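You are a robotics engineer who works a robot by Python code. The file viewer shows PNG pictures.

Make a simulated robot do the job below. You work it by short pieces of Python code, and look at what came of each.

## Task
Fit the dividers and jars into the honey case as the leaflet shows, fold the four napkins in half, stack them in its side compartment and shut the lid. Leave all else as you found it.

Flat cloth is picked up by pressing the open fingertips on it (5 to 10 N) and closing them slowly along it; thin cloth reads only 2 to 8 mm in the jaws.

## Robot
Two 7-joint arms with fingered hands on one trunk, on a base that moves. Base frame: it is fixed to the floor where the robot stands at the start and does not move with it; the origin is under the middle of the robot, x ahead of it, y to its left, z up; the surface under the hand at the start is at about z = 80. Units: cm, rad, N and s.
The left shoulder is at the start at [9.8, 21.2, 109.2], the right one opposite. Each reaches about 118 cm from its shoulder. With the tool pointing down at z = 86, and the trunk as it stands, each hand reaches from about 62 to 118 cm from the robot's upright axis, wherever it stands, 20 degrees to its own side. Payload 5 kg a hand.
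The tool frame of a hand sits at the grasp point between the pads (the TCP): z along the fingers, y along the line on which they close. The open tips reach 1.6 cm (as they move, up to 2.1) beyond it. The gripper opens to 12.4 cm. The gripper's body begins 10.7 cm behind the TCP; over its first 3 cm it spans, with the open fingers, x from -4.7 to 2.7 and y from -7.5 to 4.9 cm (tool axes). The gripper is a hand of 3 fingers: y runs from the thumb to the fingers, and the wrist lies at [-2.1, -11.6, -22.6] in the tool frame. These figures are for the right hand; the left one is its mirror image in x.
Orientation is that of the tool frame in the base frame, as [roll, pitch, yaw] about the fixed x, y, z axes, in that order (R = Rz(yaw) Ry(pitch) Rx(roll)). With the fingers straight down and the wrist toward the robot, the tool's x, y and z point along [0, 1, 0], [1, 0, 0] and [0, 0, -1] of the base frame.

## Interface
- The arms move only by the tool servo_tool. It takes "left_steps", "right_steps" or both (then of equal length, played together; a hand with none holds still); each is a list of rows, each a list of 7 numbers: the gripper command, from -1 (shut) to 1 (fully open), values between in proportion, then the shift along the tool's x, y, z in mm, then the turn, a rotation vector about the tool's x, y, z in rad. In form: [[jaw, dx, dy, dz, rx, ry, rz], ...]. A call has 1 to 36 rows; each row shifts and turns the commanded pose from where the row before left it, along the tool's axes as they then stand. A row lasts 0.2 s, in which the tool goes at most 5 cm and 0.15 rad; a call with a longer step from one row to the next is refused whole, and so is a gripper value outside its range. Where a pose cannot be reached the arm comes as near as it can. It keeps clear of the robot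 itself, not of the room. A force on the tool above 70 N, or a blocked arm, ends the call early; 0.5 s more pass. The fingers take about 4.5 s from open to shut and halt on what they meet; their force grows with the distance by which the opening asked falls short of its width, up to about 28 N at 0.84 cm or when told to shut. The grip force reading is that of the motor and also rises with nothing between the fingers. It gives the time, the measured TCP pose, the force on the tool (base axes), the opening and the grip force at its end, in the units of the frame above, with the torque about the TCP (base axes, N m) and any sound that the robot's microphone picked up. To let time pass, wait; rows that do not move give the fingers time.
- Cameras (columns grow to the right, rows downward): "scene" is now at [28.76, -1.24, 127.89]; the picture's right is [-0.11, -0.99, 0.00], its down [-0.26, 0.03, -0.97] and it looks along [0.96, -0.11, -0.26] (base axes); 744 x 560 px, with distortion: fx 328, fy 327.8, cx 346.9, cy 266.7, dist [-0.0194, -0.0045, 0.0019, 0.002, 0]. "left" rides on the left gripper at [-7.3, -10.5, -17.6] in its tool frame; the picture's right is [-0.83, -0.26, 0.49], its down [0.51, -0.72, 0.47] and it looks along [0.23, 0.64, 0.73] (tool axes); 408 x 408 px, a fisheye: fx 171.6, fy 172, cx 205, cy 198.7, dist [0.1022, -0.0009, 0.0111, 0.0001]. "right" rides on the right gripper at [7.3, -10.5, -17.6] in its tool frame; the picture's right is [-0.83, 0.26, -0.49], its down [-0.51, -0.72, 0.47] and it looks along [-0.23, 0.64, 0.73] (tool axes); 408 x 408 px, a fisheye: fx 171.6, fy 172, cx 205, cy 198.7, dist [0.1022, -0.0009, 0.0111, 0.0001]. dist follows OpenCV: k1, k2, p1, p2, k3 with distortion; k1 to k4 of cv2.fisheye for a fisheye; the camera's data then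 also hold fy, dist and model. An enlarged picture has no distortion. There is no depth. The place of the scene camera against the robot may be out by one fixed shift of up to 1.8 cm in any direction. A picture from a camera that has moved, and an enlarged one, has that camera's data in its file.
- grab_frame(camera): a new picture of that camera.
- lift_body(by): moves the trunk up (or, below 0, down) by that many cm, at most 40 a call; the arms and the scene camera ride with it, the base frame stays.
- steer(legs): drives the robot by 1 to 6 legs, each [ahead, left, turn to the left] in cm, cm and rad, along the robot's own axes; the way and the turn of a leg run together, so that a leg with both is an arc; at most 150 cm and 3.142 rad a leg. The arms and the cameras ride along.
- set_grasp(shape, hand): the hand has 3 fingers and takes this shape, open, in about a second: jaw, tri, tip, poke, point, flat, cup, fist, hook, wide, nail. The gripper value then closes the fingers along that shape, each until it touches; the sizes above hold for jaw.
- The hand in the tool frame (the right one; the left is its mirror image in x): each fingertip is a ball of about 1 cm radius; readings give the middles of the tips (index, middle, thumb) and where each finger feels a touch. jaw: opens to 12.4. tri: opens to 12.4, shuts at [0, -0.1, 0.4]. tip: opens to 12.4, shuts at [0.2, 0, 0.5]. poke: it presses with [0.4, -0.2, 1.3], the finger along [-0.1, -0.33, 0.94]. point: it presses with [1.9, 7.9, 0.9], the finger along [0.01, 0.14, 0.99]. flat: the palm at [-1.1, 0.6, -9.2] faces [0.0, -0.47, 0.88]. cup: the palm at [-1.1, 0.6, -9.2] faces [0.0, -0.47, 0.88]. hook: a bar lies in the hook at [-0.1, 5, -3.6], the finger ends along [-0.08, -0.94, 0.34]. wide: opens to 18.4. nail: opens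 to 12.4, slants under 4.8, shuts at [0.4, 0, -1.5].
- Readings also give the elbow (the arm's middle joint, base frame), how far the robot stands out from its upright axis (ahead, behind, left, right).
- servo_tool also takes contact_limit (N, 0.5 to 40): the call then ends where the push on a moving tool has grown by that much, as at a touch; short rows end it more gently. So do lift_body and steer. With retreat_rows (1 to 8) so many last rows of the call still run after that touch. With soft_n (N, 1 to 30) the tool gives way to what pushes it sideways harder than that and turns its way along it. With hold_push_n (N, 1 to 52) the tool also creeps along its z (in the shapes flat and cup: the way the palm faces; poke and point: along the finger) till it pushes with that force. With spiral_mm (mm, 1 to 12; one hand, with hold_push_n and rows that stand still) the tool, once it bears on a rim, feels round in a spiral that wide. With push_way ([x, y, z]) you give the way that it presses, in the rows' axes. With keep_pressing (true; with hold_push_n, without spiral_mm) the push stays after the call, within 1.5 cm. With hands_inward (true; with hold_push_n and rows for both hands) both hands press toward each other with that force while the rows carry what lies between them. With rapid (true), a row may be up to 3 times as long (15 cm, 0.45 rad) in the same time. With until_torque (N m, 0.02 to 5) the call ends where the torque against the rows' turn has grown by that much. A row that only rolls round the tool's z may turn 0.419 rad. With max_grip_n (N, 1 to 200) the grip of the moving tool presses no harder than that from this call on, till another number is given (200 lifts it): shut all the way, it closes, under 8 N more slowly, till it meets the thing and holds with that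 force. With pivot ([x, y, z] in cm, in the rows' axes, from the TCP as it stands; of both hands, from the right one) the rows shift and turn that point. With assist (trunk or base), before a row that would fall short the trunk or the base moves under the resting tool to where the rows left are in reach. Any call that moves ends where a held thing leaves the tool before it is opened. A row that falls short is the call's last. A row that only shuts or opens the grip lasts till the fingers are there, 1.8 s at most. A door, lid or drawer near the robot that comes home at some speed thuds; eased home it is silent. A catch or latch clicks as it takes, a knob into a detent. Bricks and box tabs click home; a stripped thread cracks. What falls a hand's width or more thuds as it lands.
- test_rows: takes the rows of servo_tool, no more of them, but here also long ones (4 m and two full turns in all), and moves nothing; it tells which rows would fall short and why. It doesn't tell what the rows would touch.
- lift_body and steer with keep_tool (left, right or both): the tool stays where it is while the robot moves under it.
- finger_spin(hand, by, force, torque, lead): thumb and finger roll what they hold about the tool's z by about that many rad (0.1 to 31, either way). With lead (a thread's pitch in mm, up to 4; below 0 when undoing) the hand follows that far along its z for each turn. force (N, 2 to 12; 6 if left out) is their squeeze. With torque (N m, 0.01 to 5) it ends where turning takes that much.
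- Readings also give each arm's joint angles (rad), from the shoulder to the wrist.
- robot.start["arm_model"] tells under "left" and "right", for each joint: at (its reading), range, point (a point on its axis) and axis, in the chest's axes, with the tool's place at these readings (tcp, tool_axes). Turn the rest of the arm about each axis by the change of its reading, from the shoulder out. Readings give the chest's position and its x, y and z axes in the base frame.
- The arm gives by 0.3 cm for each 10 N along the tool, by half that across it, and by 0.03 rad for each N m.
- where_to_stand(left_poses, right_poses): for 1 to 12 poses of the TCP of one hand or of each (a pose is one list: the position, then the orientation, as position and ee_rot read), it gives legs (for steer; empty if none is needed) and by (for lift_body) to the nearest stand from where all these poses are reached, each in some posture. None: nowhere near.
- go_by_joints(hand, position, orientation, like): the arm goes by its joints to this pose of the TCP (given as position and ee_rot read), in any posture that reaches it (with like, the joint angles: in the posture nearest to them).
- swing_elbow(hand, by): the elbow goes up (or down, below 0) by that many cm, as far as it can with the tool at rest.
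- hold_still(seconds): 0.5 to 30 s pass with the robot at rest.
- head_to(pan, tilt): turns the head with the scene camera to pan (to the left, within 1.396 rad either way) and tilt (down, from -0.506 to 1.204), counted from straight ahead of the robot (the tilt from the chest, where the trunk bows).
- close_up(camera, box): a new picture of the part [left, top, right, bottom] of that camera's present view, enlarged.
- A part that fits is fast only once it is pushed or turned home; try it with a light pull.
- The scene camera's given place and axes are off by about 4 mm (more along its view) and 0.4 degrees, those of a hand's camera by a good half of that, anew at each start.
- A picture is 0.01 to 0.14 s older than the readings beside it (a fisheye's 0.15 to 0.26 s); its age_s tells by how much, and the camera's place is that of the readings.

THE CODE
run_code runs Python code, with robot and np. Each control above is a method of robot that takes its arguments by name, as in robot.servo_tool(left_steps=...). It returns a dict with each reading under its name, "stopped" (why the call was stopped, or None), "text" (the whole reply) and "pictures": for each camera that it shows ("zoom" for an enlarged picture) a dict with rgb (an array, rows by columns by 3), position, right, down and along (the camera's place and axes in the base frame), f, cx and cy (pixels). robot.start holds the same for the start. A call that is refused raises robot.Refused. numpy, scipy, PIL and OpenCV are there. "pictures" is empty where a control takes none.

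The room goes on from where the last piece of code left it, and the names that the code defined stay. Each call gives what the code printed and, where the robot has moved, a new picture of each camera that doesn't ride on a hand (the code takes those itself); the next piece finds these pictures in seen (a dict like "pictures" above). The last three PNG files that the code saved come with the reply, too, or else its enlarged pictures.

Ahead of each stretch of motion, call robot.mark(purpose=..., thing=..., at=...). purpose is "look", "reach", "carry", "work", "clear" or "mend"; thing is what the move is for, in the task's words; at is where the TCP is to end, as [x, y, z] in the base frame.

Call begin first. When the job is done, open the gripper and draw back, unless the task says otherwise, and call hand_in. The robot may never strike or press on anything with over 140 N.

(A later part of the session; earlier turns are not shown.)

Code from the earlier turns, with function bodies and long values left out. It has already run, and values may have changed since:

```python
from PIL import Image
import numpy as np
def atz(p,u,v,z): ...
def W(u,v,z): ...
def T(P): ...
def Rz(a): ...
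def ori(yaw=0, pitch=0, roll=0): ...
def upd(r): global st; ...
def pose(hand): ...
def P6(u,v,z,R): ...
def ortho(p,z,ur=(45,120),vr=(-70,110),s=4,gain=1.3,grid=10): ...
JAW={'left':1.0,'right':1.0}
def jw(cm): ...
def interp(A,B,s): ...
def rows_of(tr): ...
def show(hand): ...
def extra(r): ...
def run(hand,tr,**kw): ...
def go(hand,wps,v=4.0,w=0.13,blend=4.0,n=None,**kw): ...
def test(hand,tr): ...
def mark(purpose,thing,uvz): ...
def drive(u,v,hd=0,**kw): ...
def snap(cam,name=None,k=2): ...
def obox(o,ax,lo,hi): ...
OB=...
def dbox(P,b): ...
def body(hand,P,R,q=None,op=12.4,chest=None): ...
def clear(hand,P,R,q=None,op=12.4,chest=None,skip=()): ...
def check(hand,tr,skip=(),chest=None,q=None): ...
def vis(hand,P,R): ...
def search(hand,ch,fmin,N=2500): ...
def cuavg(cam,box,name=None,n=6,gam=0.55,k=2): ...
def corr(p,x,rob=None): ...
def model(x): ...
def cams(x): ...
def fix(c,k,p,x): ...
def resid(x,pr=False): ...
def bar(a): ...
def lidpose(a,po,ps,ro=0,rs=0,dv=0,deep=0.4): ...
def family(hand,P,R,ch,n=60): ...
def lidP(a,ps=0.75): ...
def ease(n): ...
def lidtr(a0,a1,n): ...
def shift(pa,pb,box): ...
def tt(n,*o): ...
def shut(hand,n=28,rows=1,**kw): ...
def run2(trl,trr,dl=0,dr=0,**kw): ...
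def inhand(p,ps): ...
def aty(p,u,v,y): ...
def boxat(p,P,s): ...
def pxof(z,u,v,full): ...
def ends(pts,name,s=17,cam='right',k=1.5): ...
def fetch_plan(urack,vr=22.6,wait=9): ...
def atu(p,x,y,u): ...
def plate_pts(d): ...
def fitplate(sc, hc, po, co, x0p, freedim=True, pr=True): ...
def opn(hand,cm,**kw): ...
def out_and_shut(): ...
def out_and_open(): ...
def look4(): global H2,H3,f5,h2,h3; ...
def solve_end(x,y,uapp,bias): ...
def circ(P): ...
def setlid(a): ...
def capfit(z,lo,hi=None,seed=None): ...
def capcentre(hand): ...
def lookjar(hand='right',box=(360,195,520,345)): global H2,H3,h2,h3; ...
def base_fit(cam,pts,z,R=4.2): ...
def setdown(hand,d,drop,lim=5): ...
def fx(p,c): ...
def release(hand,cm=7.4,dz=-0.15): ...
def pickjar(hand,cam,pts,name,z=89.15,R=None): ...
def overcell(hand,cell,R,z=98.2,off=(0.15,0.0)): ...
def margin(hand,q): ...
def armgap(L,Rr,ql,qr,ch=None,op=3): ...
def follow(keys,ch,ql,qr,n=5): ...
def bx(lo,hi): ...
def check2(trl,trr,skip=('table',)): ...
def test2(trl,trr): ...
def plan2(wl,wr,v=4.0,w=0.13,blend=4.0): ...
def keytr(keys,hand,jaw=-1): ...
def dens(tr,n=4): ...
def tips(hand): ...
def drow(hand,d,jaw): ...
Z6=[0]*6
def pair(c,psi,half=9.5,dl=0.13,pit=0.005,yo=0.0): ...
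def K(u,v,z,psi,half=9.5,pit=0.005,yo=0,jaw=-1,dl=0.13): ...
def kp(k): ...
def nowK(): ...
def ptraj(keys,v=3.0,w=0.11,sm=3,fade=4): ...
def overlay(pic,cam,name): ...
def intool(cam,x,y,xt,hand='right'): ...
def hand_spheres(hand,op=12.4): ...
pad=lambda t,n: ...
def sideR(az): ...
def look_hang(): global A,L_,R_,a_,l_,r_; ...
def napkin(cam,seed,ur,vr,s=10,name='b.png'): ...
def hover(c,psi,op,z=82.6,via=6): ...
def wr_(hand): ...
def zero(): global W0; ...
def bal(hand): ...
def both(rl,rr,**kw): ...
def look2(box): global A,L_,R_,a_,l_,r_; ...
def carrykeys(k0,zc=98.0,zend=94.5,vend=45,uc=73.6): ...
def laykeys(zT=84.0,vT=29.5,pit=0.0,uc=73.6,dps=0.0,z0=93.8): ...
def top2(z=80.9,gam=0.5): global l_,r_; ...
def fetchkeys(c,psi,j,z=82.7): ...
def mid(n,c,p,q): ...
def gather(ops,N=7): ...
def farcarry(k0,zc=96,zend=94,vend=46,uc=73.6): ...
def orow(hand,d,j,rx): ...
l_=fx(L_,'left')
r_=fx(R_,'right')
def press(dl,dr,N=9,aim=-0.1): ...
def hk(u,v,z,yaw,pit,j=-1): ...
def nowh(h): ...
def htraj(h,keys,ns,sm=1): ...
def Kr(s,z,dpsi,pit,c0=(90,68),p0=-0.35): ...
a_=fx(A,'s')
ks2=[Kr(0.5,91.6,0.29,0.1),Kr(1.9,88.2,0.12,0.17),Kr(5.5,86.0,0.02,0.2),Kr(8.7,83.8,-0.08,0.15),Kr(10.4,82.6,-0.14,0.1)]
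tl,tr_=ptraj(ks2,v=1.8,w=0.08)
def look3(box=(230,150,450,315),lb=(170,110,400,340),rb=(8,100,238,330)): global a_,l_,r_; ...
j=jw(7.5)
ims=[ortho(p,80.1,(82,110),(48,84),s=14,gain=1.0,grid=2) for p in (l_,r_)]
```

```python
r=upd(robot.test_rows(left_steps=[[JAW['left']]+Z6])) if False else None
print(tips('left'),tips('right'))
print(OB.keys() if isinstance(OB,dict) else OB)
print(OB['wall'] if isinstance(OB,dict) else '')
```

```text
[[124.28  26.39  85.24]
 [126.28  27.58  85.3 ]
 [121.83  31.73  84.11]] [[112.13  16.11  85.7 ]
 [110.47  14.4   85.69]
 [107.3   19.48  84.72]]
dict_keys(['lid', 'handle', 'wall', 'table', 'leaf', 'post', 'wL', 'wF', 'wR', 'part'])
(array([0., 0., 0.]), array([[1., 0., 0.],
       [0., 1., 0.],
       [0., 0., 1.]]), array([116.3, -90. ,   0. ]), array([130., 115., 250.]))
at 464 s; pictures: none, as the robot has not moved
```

```python
TB=np.array([0,-4.75,0.45])
def thk(p,zb,yaw,pit,j):  # key with the thumb ball's bottom at (p,zb)
    o=T(ori(yaw,pit)@TB); return hk(p[0]-o[0],p[1]-o[1],zb+1-o[2],yaw,pit,j)
print([T(t).round(1) for t in tips('left')],[T(t).round(1) for t in tips('right')])
j=jw(7.5)
tl=htraj('left',[thk((98.8,74.4),82.6,-0.4,0.25,j),thk((98.1,74.5),80.9,-0.35,0.25,j)],[3,2])
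tr_=htraj('right',[thk((91.1,57.3),83.0,-0.15,0.25,j),thk((91.0,57.3),81.4,-0.09,0.25,j)],[3,2])
check2(tl,tr_)
mark('mend','yellow napkin',(98,64,82.8))
run2(tl,tr_); look3()
print([T(t).round(1) for t in tips('left')],[T(t).round(1) for t in tips('right')])
```

```text
[array([106. ,  70. ,  85.2]), array([107.5,  71.8,  85.3]), array([101.8,  74. ,  84.1])] [array([98.5, 56. , 85.7]), array([97.6, 53.8, 85.7]), array([92.8, 57.3, 84.7])]
5 rows; ik err 0.01 {'wall': 4.7} q [ 2.32  0.69 -1.9   1.5   1.05 -0.57  0.83]
5 rows; ik err 0.03 {} q [ 2.36  0.49 -1.92  1.71 -2.41  1.16 -1.52]
arm gap 2.2
  > left joints allow a turn about the tool's z of: [0.175, -3.142]
  > right joints allow a turn about the tool's z of: [1.047, -0.873]
left t 465.7 uvz [102.33  72.97  83.54] y [ 0.91 -0.33  0.25] z [ 0.23 -0.09 -0.97] F [-0.38 -0.68  0.  ] Tq [ 0.08 -0.06  0.09] open 7.45 grip 0.1 elbow [ 54.06 108.36 112.4 ] q [ 2.3   0.69 -1.88  1.5   1.04 -0.58  0.82] stop None
right t 465.7 uvz [95.55 56.95 84.01] y [ 0.97 -0.08  0.25] z [ 0.25 -0.02 -0.97] F [-0.11 -0.26 -0.3 ] Tq [ 0.04 -0.05  0.02] open 7.21 grip 0.2 elbow [ 59.08  18.34 115.2 ] q [ 2.36  0.49 -1.92  1.7  -2.41  1.15 -1.52] stop None
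[array([106.4,  70.5,  84.2]), array([107.2,  72.8,  84.3]), array([98. , 74.6, 81.9])] [array([100.3,  57.3,  84.7]), array([100. ,  54.9,  84.8]), array([90.9, 57.3, 82.5])]
at 466 s; pictures: scene, a.png, l.png, r.png
```

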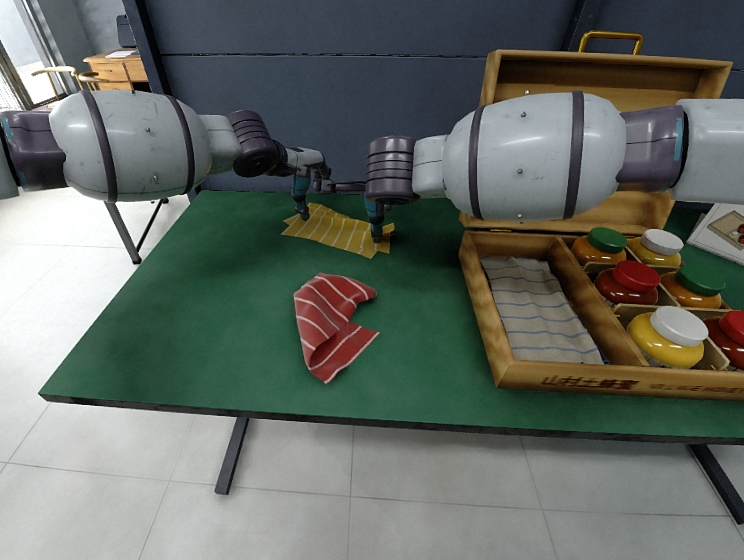

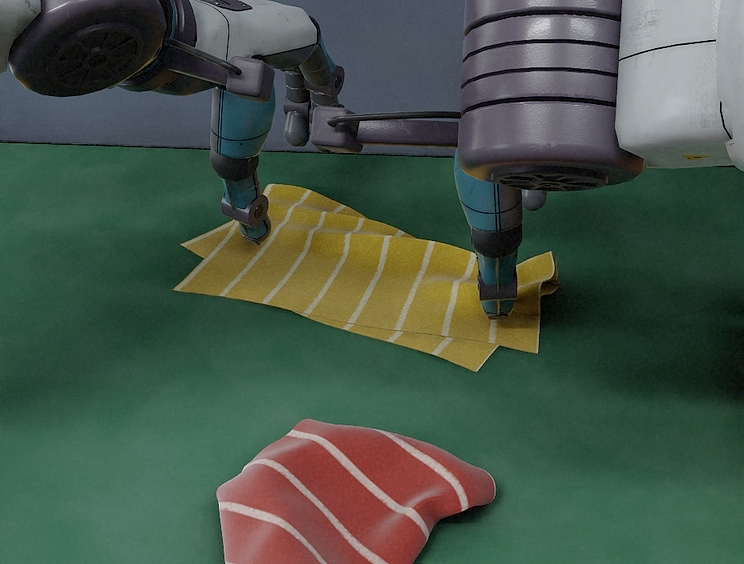

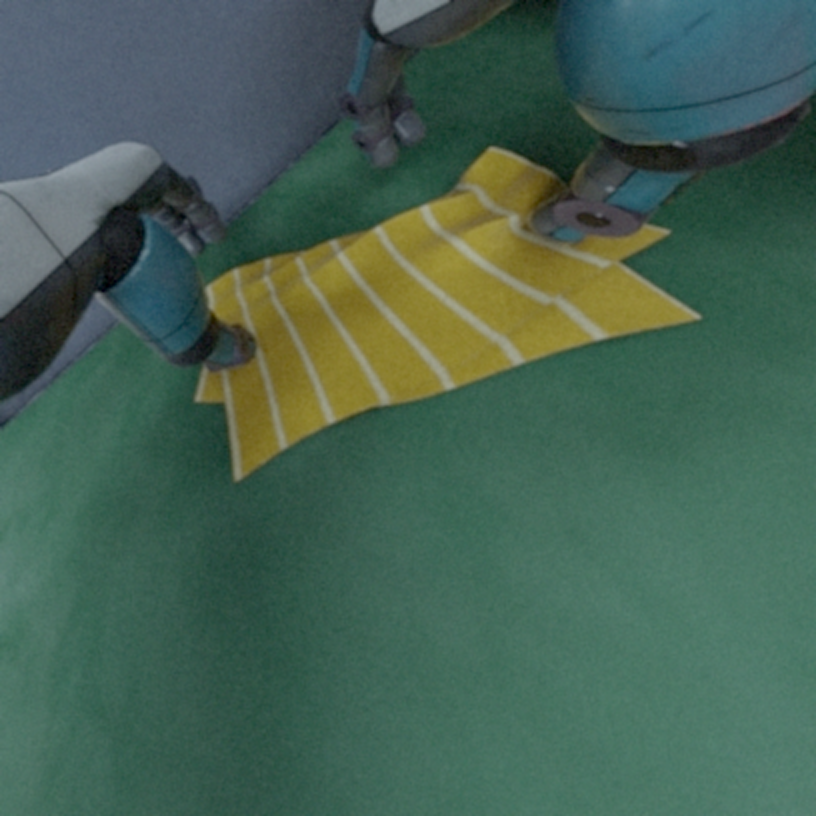

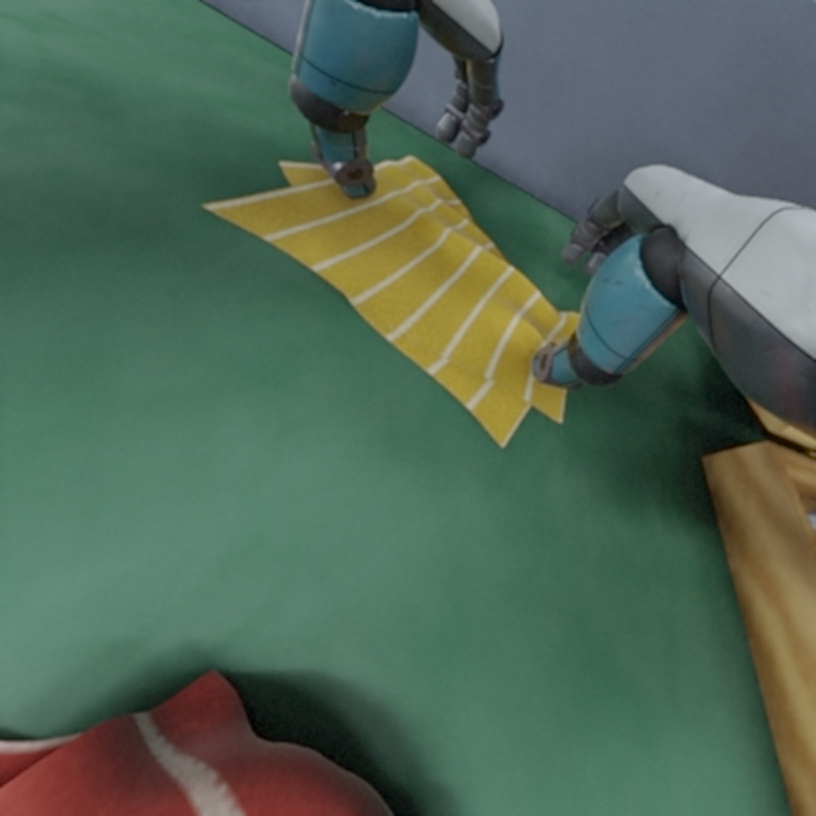

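```python
def thumb_slide(dl,dr,dyaw,n,N=4,pre=0):
    out=[]
    for h,d in (('left',dl),('right',dr)):
        p,R=pose(h); tb=p+R@TB; tr=[(p,R,JAW[h])]
        for s in ease(n):
            Rn=Rz(dyaw*s)@R; tr.append((tb+W(d[0],d[1],0)*s-Rn@TB,Rn,JAW[h]))
        out.append([[JAW[h]]+Z6]*pre+rows_of(tr))
    return both(out[0],out[1],hold_push_n=N)
def corners(pa): 
    return [T(atz(a_,*p,80.05))[:2].round(1) for p in pa]
thumb_slide((1.5,0.05),(-1.1,1.65),-0.15,5,N=4,pre=5); look3()
print([T(t).round(1) for t in tips('left')],[T(t).round(1) for t in tips('right')])
```

```text
> right_touch: [-, -, [0.43, -5.18, 1.64]]
  > left joints allow a turn about the tool's z of: [0.0, -2.967]
  > right joints allow a turn about the tool's z of: [0.873, -1.047]
left t 468.4 uvz [103.78  72.35  82.44] y [ 0.85 -0.46  0.24] z [ 0.21 -0.12 -0.97] F [-0.4  -0.91  0.6 ] Tq [0.13 0.03 0.09] open 7.38 grip 0.2 elbow [ 55.   106.99 112.01] q [ 2.29  0.66 -1.9   1.39  1.35 -0.46  0.44] stop None
right t 468.4 uvz [94.67 57.73 83.07] y [ 0.94 -0.22  0.25] z [ 0.24 -0.05 -0.97] F [ 2.53 -4.27  6.8 ] Tq [0.   0.24 0.19] open 7.34 grip 0.0 elbow [ 60.15  20.82 114.39] q [ 2.33  0.44 -1.91  1.69 -2.41  1.3  -1.4 ] stop None
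[array([107.5,  69.3,  83.1]), array([108.6,  71.5,  83.2]), array([99.7, 74.5, 81. ])] [array([99.4, 57.4, 83.7]), array([98.8, 55. , 83.9]), array([90.4, 58.7, 81.5])]
at 469 s; pictures: scene, a.png, l.png, r.png
```

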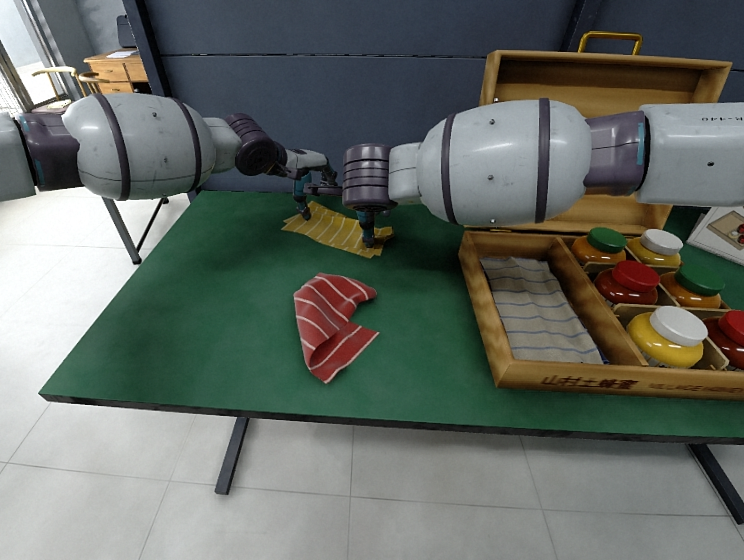

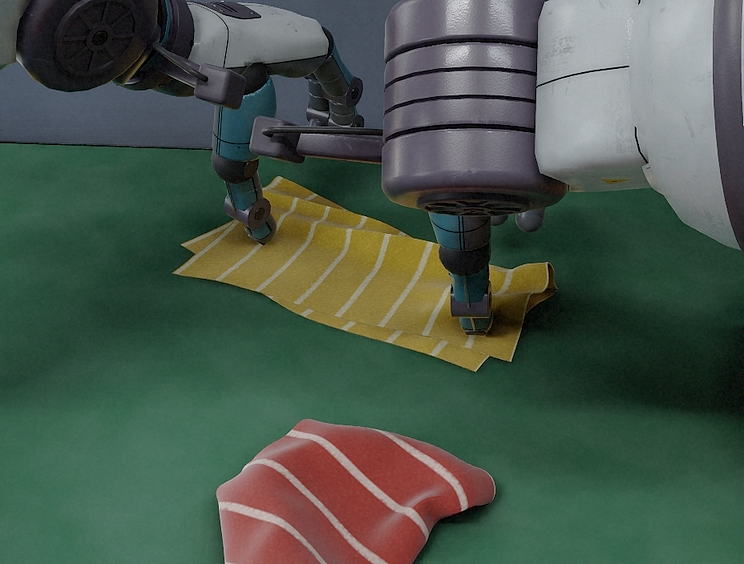

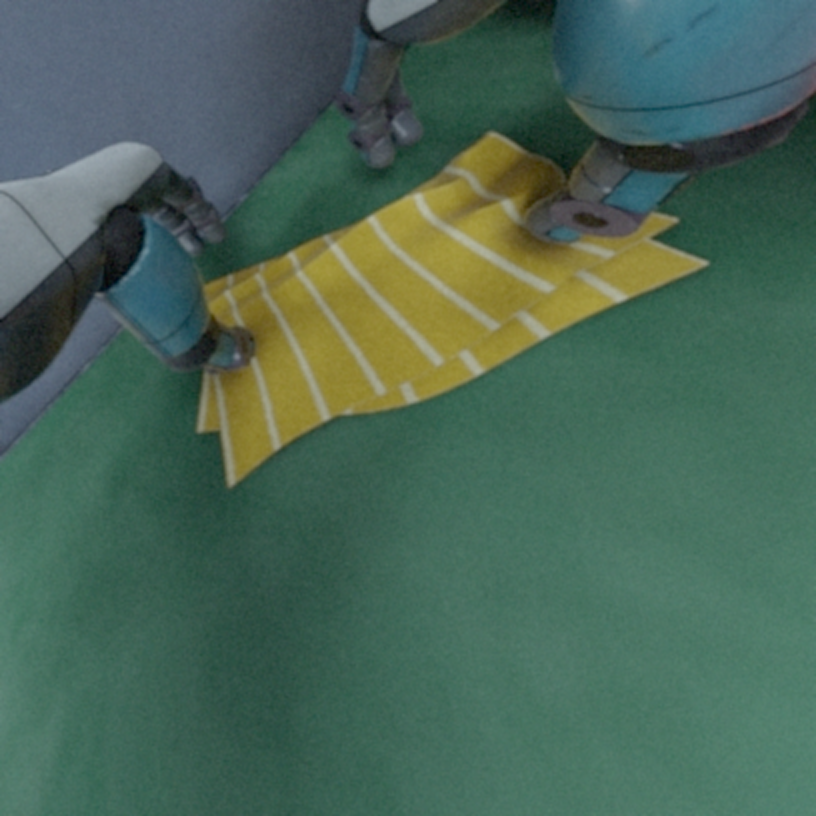

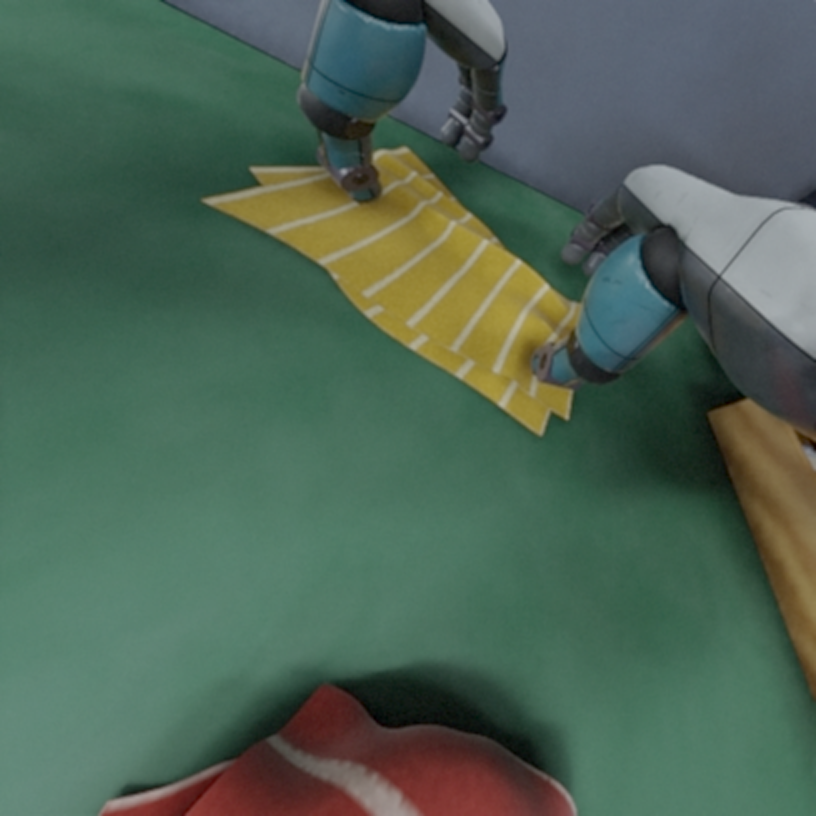

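```python
c=corners([(173,273),(180,244),(511,362),(476,372)]); print(c, c[1]-c[0], c[3]-c[2])
def omap(ur=(82,110),vr=(48,84),z=80.1,s=14):
    ims=[ortho(p,z,ur,vr,s=s,gain=1.0,grid=2) for p in (l_,r_,a_)]
    Image.fromarray(np.vstack([np.hstack(ims[:2]),np.hstack([ims[2],ims[2]*0])])).save('o.png')
omap()
```

```text
[array([95.3, 79.4]), array([99. , 79.7]), array([87.2, 56.2]), array([86. , 58.3])] [3.7 0.3] [-1.2  2.1]
at 469 s; pictures: o.png
```

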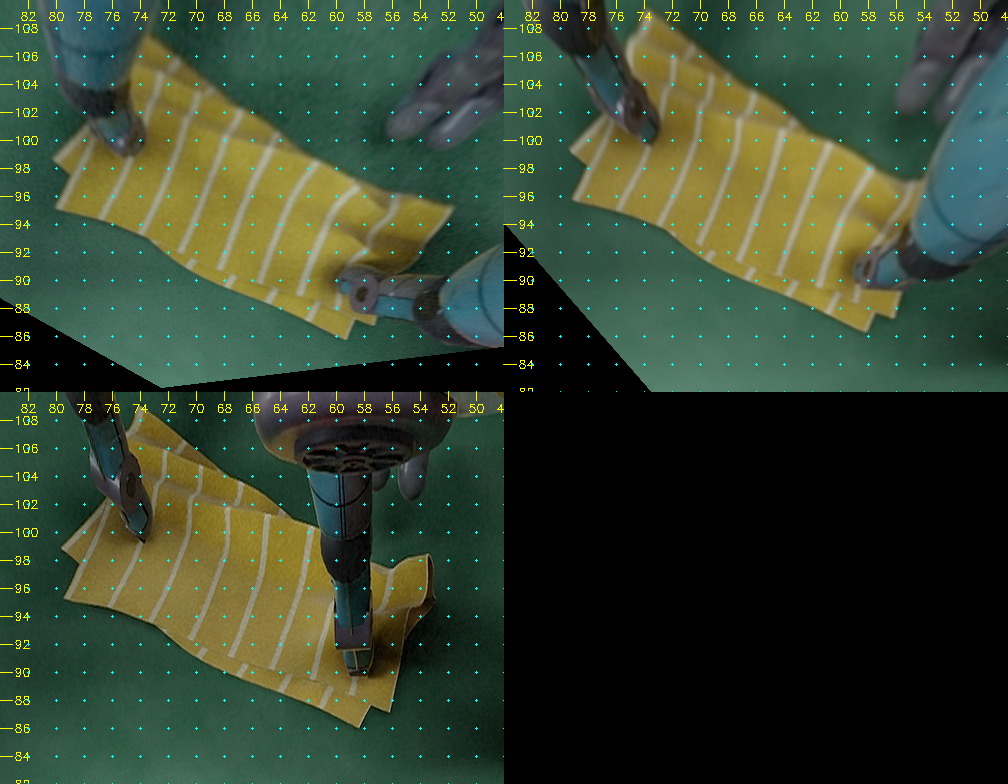

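```python
thumb_slide((2.2,0.1),(-1.8,2.5),-0.18,7,N=3.5,pre=0); look3(); omap()
print([T(t).round(1) for t in tips('left')],[T(t).round(1) for t in tips('right')])
Image.open('a.png').save('a2.png')
```

```text
> right_touch: [-, -, [0.32, -5.17, 1.52]]
  > left joints allow a turn about the tool's z of: [1.222, 0.0]
  > right joints allow a turn about the tool's z of: [1.047, -1.396]
left t 471.1 uvz [105.52  71.77  82.48] y [ 0.75 -0.61  0.25] z [ 0.19 -0.15 -0.97] F [-1.31 -1.05  1.2 ] Tq [ 0.07 -0.05  0.15] open 7.48 grip 0.1 elbow [ 55.83 105.7  108.49] q [ 2.19  0.63 -1.74  1.24  1.75 -0.52 -0.16] stop None
right t 471.1 uvz [92.65 59.48 83.09] y [ 0.89 -0.39  0.25] z [ 0.23 -0.1  -0.97] F [ 1.98 -4.49  7.2 ] Tq [0.04 0.26 0.16] open 7.45 grip 0.1 elbow [ 61.42  24.43 114.11] q [ 2.32  0.36 -1.89  1.68 -2.37  1.49 -1.26] stop None
[array([108.6,  68.1,  83.2]), array([110.1,  70. ,  83.2]), array([102. ,  74.6,  80.9])] [array([97.2, 58.3, 83.7]), array([96.2, 56.1, 83.9]), array([88.6, 61.2, 81.6])]
at 472 s; pictures: scene, r.png, o.png, a2.png
```

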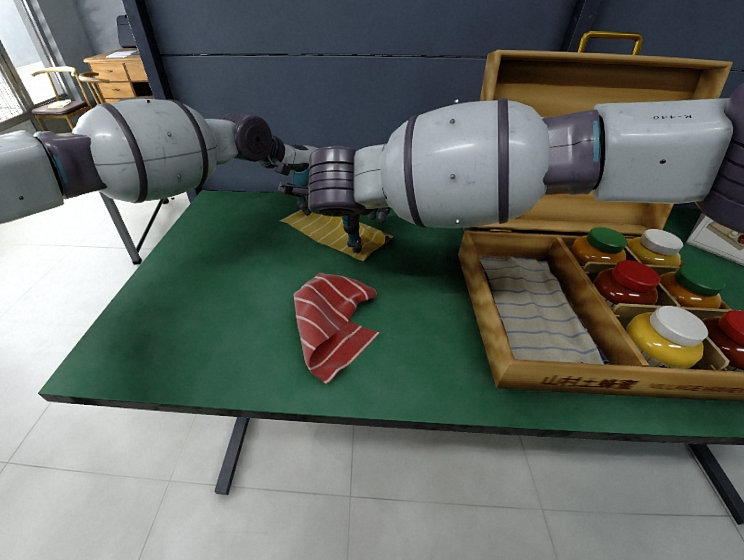

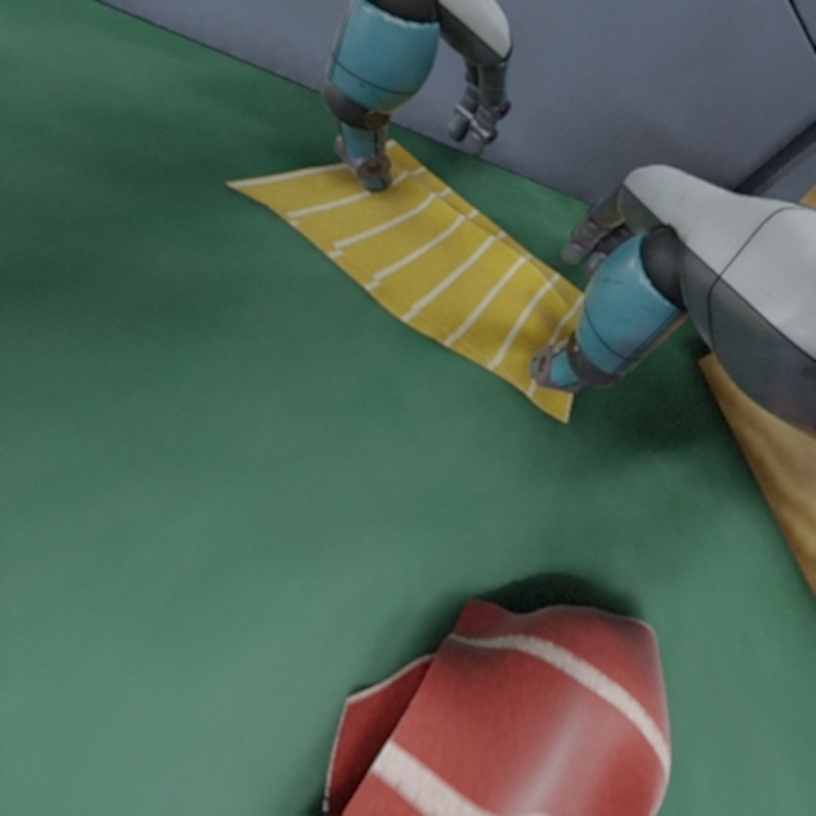

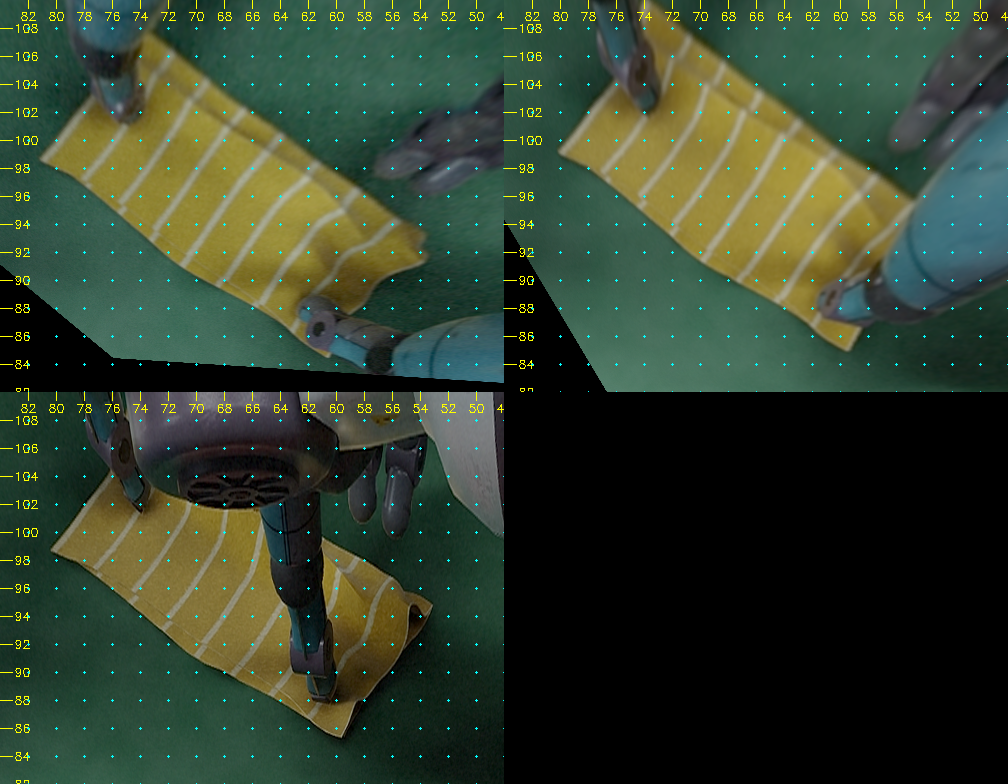

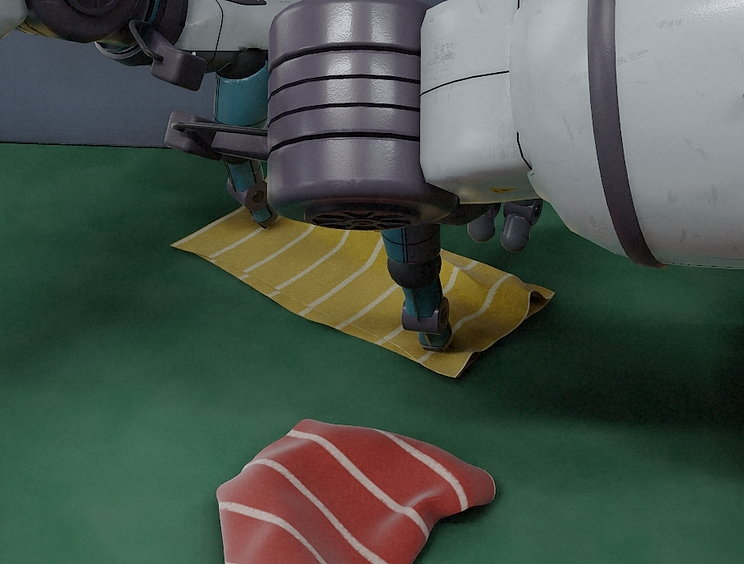

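```python
psi=-0.573; n_=np.array([np.cos(psi),np.sin(psi)]); lv=np.array([-n_[1],n_[0]]); ce=np.array([92.15,69.8]); j=jw(5.5)
pl=ce+9.7*n_+9.3*lv; pr=ce+9.7*n_-9.3*lv+np.array([0.25,0]); print(pl,pr)
kl,kr=nowh('left'),nowh('right')
tl=htraj('left',[hk(kl[0],kl[1],84.6,kl[3],0.2,JAW['left']),hk(*pl,84.9,psi-0.13,0.003,j)],[2,4])
tr_=htraj('right',[hk(kr[0],kr[1],85.4,kr[3],0.22,JAW['right']),hk(*pr,85.5,psi+0.13,0.003,j)],[2,4])
check2(tl,tr_); mark('reach','yellow napkin',(100.3,64.5,81.5))
run2(tl,tr_); look3(); omap(z=80.9)
print([T(t).round(1) for t in tips('left')],[T(t).round(1) for t in tips('right')])
```

```text
[105.34  72.36] [95.51 56.73]
6 rows; ik err 0.03 {'wall': 3.3} q [ 2.26  0.52 -1.76  1.08  1.83 -0.82 -0.22]
6 rows; ik err 0.03 {} q [ 2.33  0.4  -1.79  1.51 -2.09  1.42 -1.5 ]
arm gap 2.2
  > left joints allow a turn about the tool's z of: [0.873, -1.571]
  > right joints allow a turn about the tool's z of: [1.92, -1.222]
left t 474.7 uvz [105.37  72.37  84.8 ] y [ 0.76 -0.64  0.01] z [ 0.   -0.01 -1.  ] F [-0.4  -0.91  0.3 ] Tq [ 0.17 -0.04  0.07] open 5.34 grip 0.0 elbow [ 58.37 101.21 111.29] q [ 2.25  0.52 -1.74  1.08  1.81 -0.83 -0.21] stop None
right t 474.7 uvz [95.38 56.74 85.05] y [ 0.9  -0.43  0.  ] z [ 0.01  0.   -1.  ] F [-0.3  -0.33 -0.1 ] Tq [ 0.05 -0.04  0.03] open 5.41 grip 0.1 elbow [ 60.74  22.57 114.29] q [ 2.32  0.4  -1.79  1.52 -2.1   1.42 -1.49] stop None
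[array([107.8,  69.4,  84.4]), array([109.1,  71.2,  84.3]), array([102.5,  74.8,  84.4])] [array([99.1, 55.8, 84.6]), array([98.1, 53.7, 84.7]), array([92. , 58.4, 84.7])]
at 475 s; pictures: scene, l.png, r.png, o.png
```

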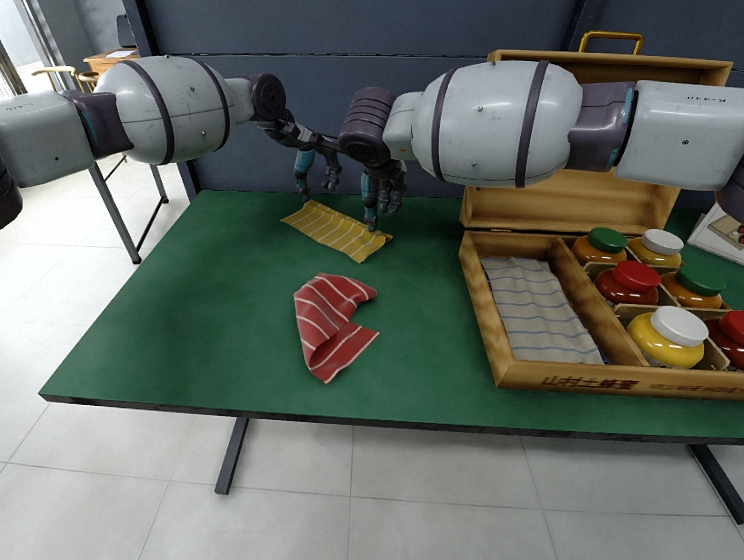

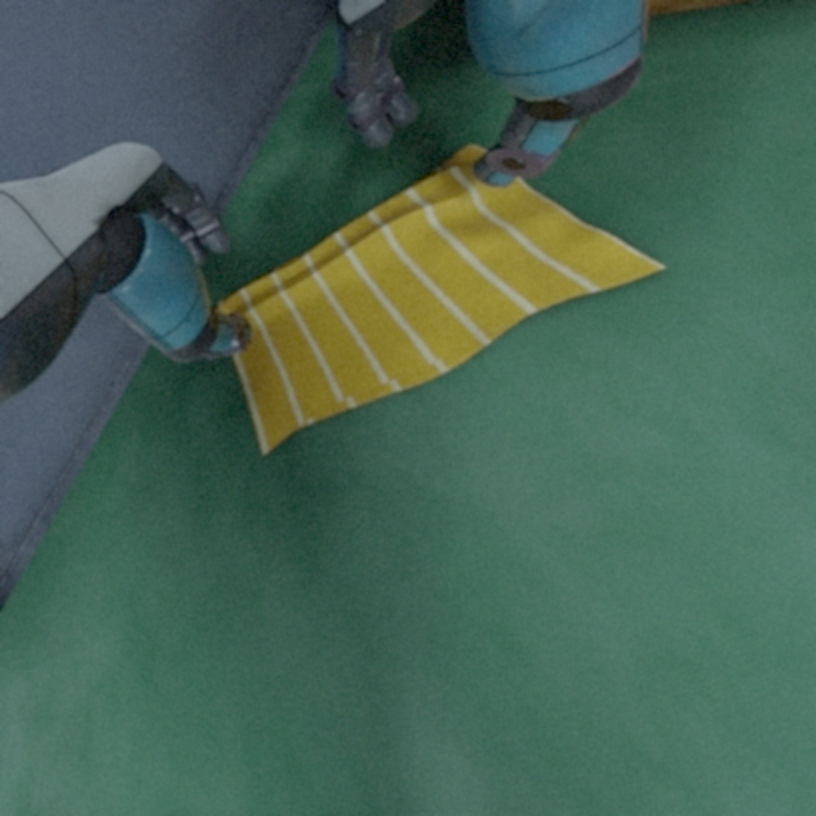

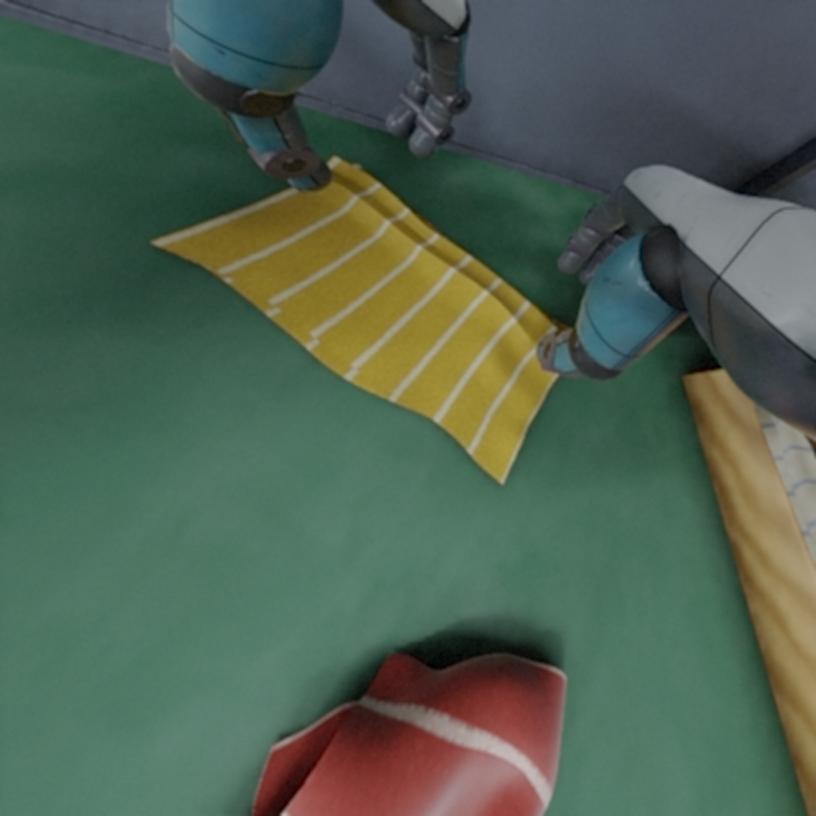

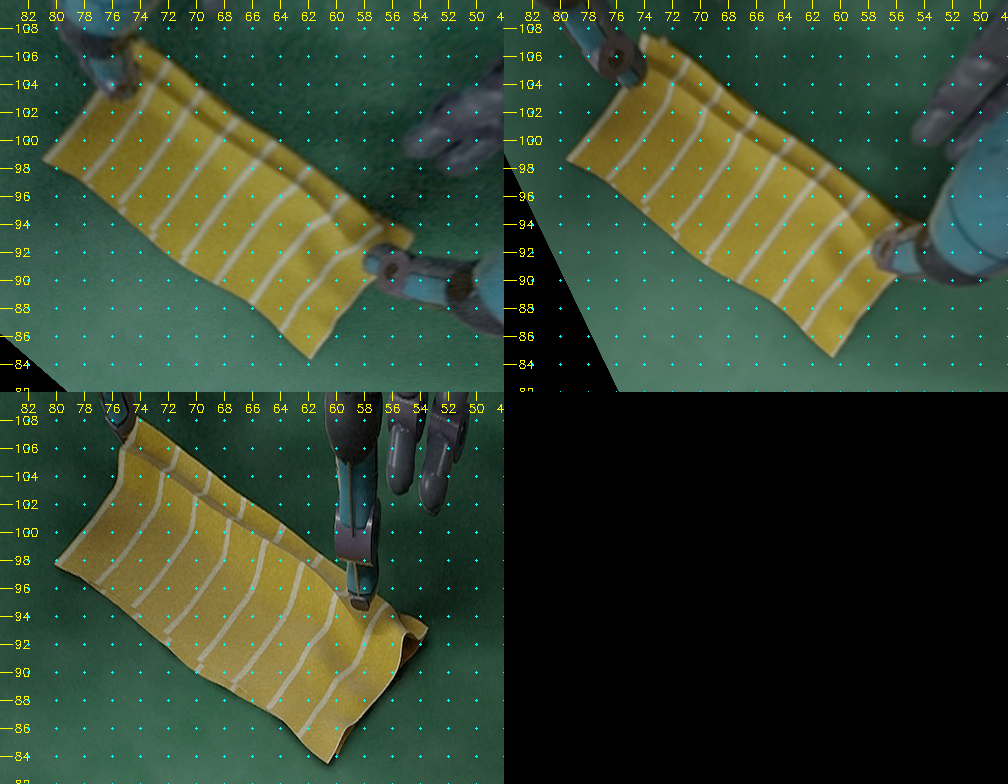

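```python
print(corners([(171,244),(459,381)]))
j=jw(4.6); psi=-0.62
tl=htraj('left',[hk(105.1,72.55,82.2,psi-0.12,-0.035,j)],[3],sm=0)
tr_=htraj('right',[hk(94.5,57.4,82.75,psi+0.12,-0.035,j)],[3],sm=0)
check2(tl,tr_); run2(tl,tr_)
zero()
both([[j]+Z6]*5,[[j]+Z6]*5,hold_push_n=6); print(bal('left'),bal('right'))
look3(lb=(170,110,330,270),rb=(60,110,220,270))
```

```text
[array([98.9, 80.4]), array([85.1, 59.4])]
3 rows; ik err 0.02 {'wall': 3.3} q [ 2.22  0.5  -1.74  1.04  1.83 -0.86 -0.28]
3 rows; ik err 0.01 {} q [ 2.29  0.38 -1.79  1.5  -2.08  1.44 -1.44]
arm gap 1.8
  > left joints allow a turn about the tool's z of: [0.698, -1.047]
  > right joints allow a turn about the tool's z of: [1.92, -1.222]
left t 475.8 uvz [105.11  72.49  82.15] y [ 0.74 -0.68 -0.03] z [-0.03  0.02 -1.  ] F [-0.43 -0.81  0.  ] Tq [ 0.13 -0.07  0.06] open 4.66 grip 0.1 elbow [ 58.93 100.27 110.3 ] q [ 2.24  0.5  -1.76  1.04  1.86 -0.85 -0.29] stop None
right t 475.8 uvz [94.56 57.41 82.82] y [ 0.88 -0.48 -0.03] z [-0.02  0.02 -1.  ] F [-0.08 -0.35 -0.4 ] Tq [ 0.07 -0.04  0.04] open 4.42 grip 0.0 elbow [ 61.2   23.36 113.01] q [ 2.3   0.38 -1.79  1.5  -2.09  1.45 -1.44] stop None
  > left_mean force: [-0.6, -0.99, 1.92]
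  > left_touch: [[-1.31, 3.4, 1.65], [1.21, 2.88, 1.59], -]
  > right_mean force: [-0.01, -0.3, 2.18]
  > right_touch: [[1.33, 3.38, 1.61], -, -]
  > left joints allow a turn about the tool's z of: [0.698, -1.047]
  > right joints allow a turn about the tool's z of: [1.92, -1.222]
left t 477.3 uvz [105.08  72.49  81.27] y [ 0.74 -0.67 -0.03] z [-0.02  0.02 -1.  ] F [-0.32 -1.09  5.8 ] Tq [-0.01 -0.17  0.08] open 4.69 grip 0.1 elbow [ 58.91 100.34 109.62] q [ 2.22  0.5  -1.75  1.04  1.85 -0.84 -0.29] stop None
right t 477.3 uvz [94.56 57.48 81.93] y [ 0.88 -0.48 -0.02] z [-0.02  0.01 -1.  ] F [ 0.02 -0.32  5.5 ] Tq [ 0.01 -0.25  0.01] open 4.52 grip 0.0 elbow [ 61.25  23.49 112.4 ] q [ 2.29  0.38 -1.8   1.5  -2.1   1.44 -1.43] stop None
(np.float64(5.804800986121899), np.float64(-0.16855542382362138)) (np.float64(5.899615727941884), np.float64(-0.2163432770176842))
at 477 s; pictures: scene, a.png, l.png, r.png
```

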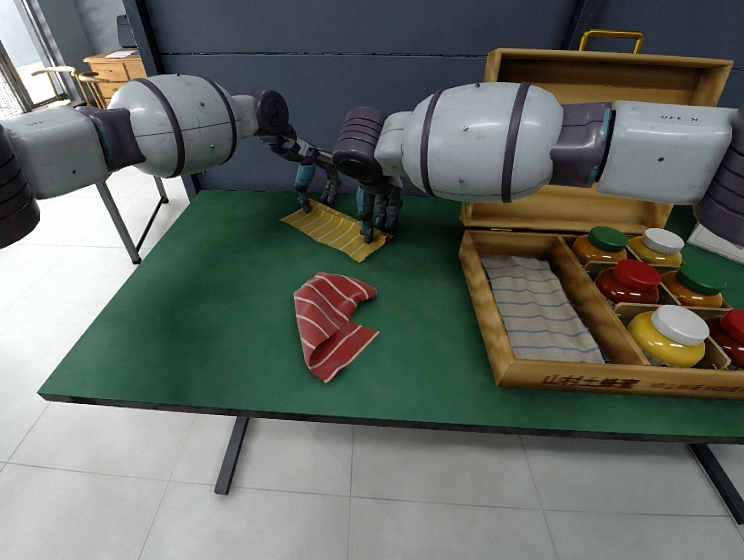

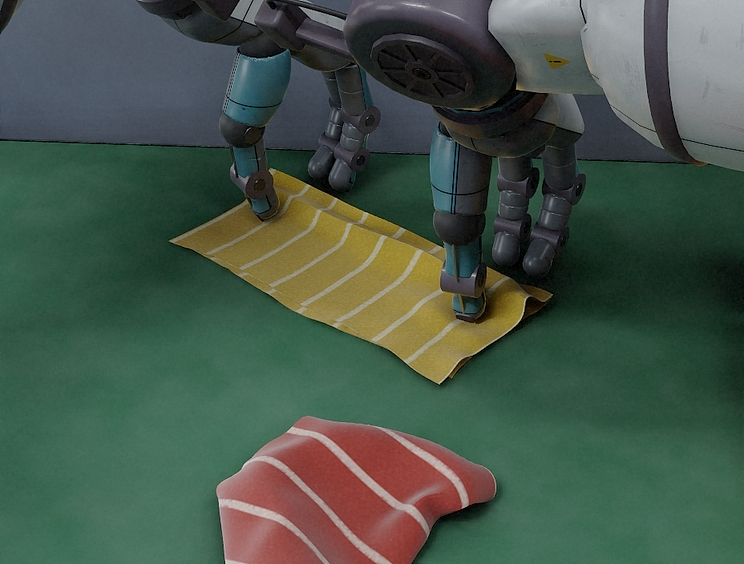

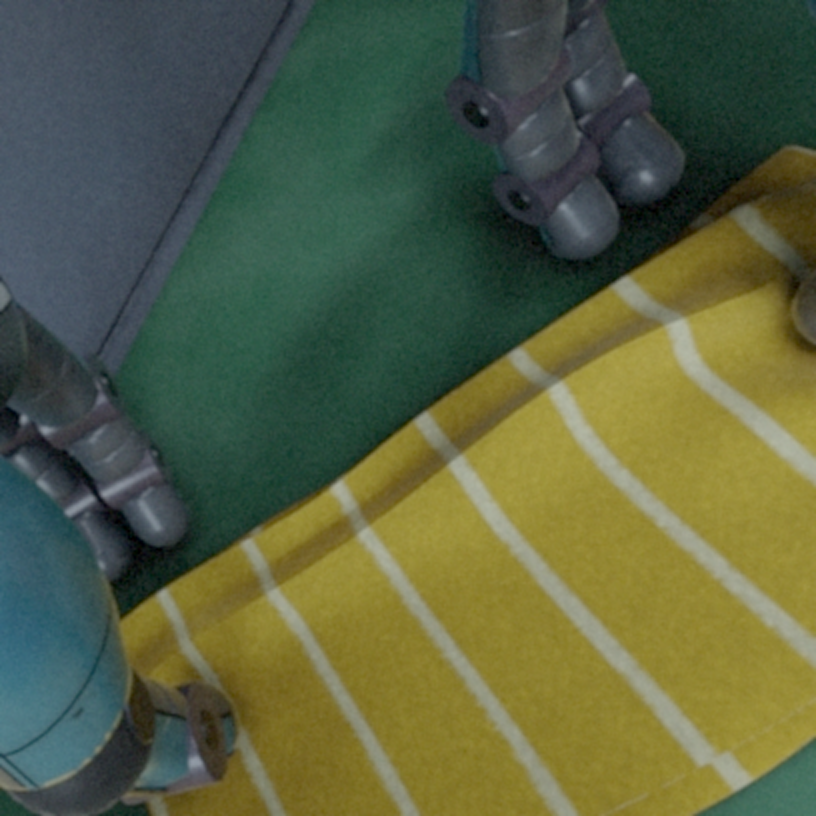

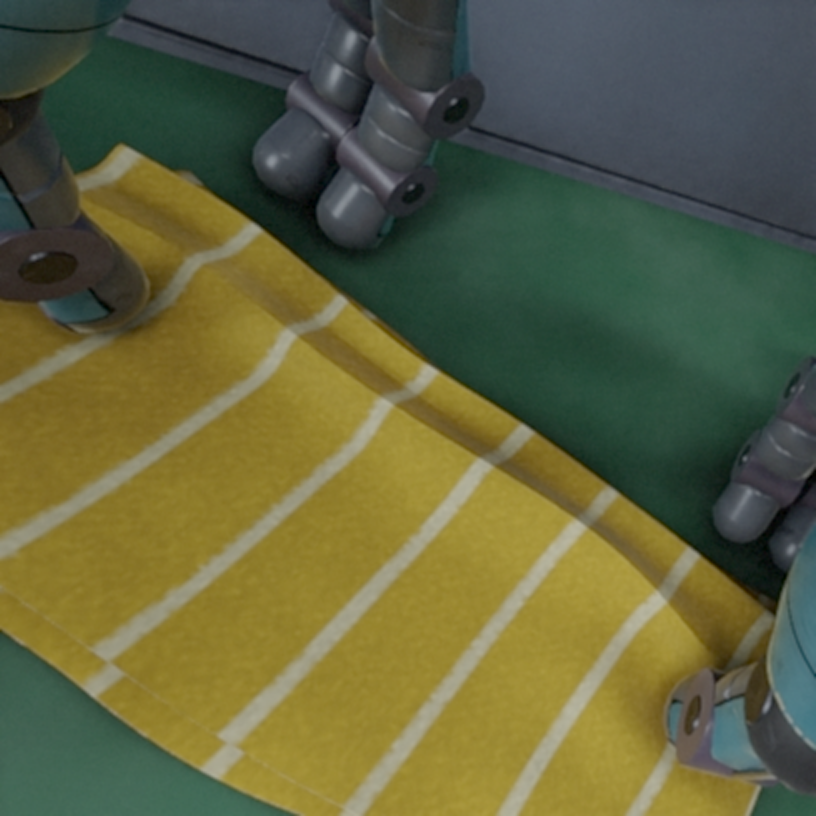

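```python
mark('work','yellow napkin',(99.8,65,81.5))
both([[-1]+Z6]*2,[[-1]+Z6]*2,hold_push_n=5,max_grip_n=20)
look3(lb=(170,110,330,270),rb=(60,110,220,270))
```

```text
> left_mean force: [-1.58, -2.78, 4.58]
  > left_touch: [[-1.32, 0.99, 1.61], -, -]
  > right_mean force: [2.39, 0.54, 5.24]
  > left joints allow a turn about the tool's z of: [0.698, -1.047]
  > right joints allow a turn about the tool's z of: [1.92, -1.222]
left t 480.7 uvz [105.08  72.45  81.3 ] y [ 0.74 -0.68 -0.03] z [-0.03  0.02 -1.  ] F [-8.44  2.06  2.2 ] Tq [ 0.2   0.01 -0.01] open 0.0 grip 20.5 elbow [ 58.94 100.27 109.59] q [ 2.22  0.5  -1.75  1.04  1.85 -0.84 -0.29] stop None
right t 480.7 uvz [94.5  57.55 82.  ] y [ 0.88 -0.48 -0.03] z [-0.02  0.02 -1.  ] F [2.31 1.77 4.2 ] Tq [ 0.12 -0.02  0.  ] open 0.0 grip 20.0 elbow [ 61.35  23.53 112.48] q [ 2.29  0.38 -1.79  1.5  -2.09  1.44 -1.43] stop None
at 481 s; pictures: scene, a.png, l.png, r.png
```

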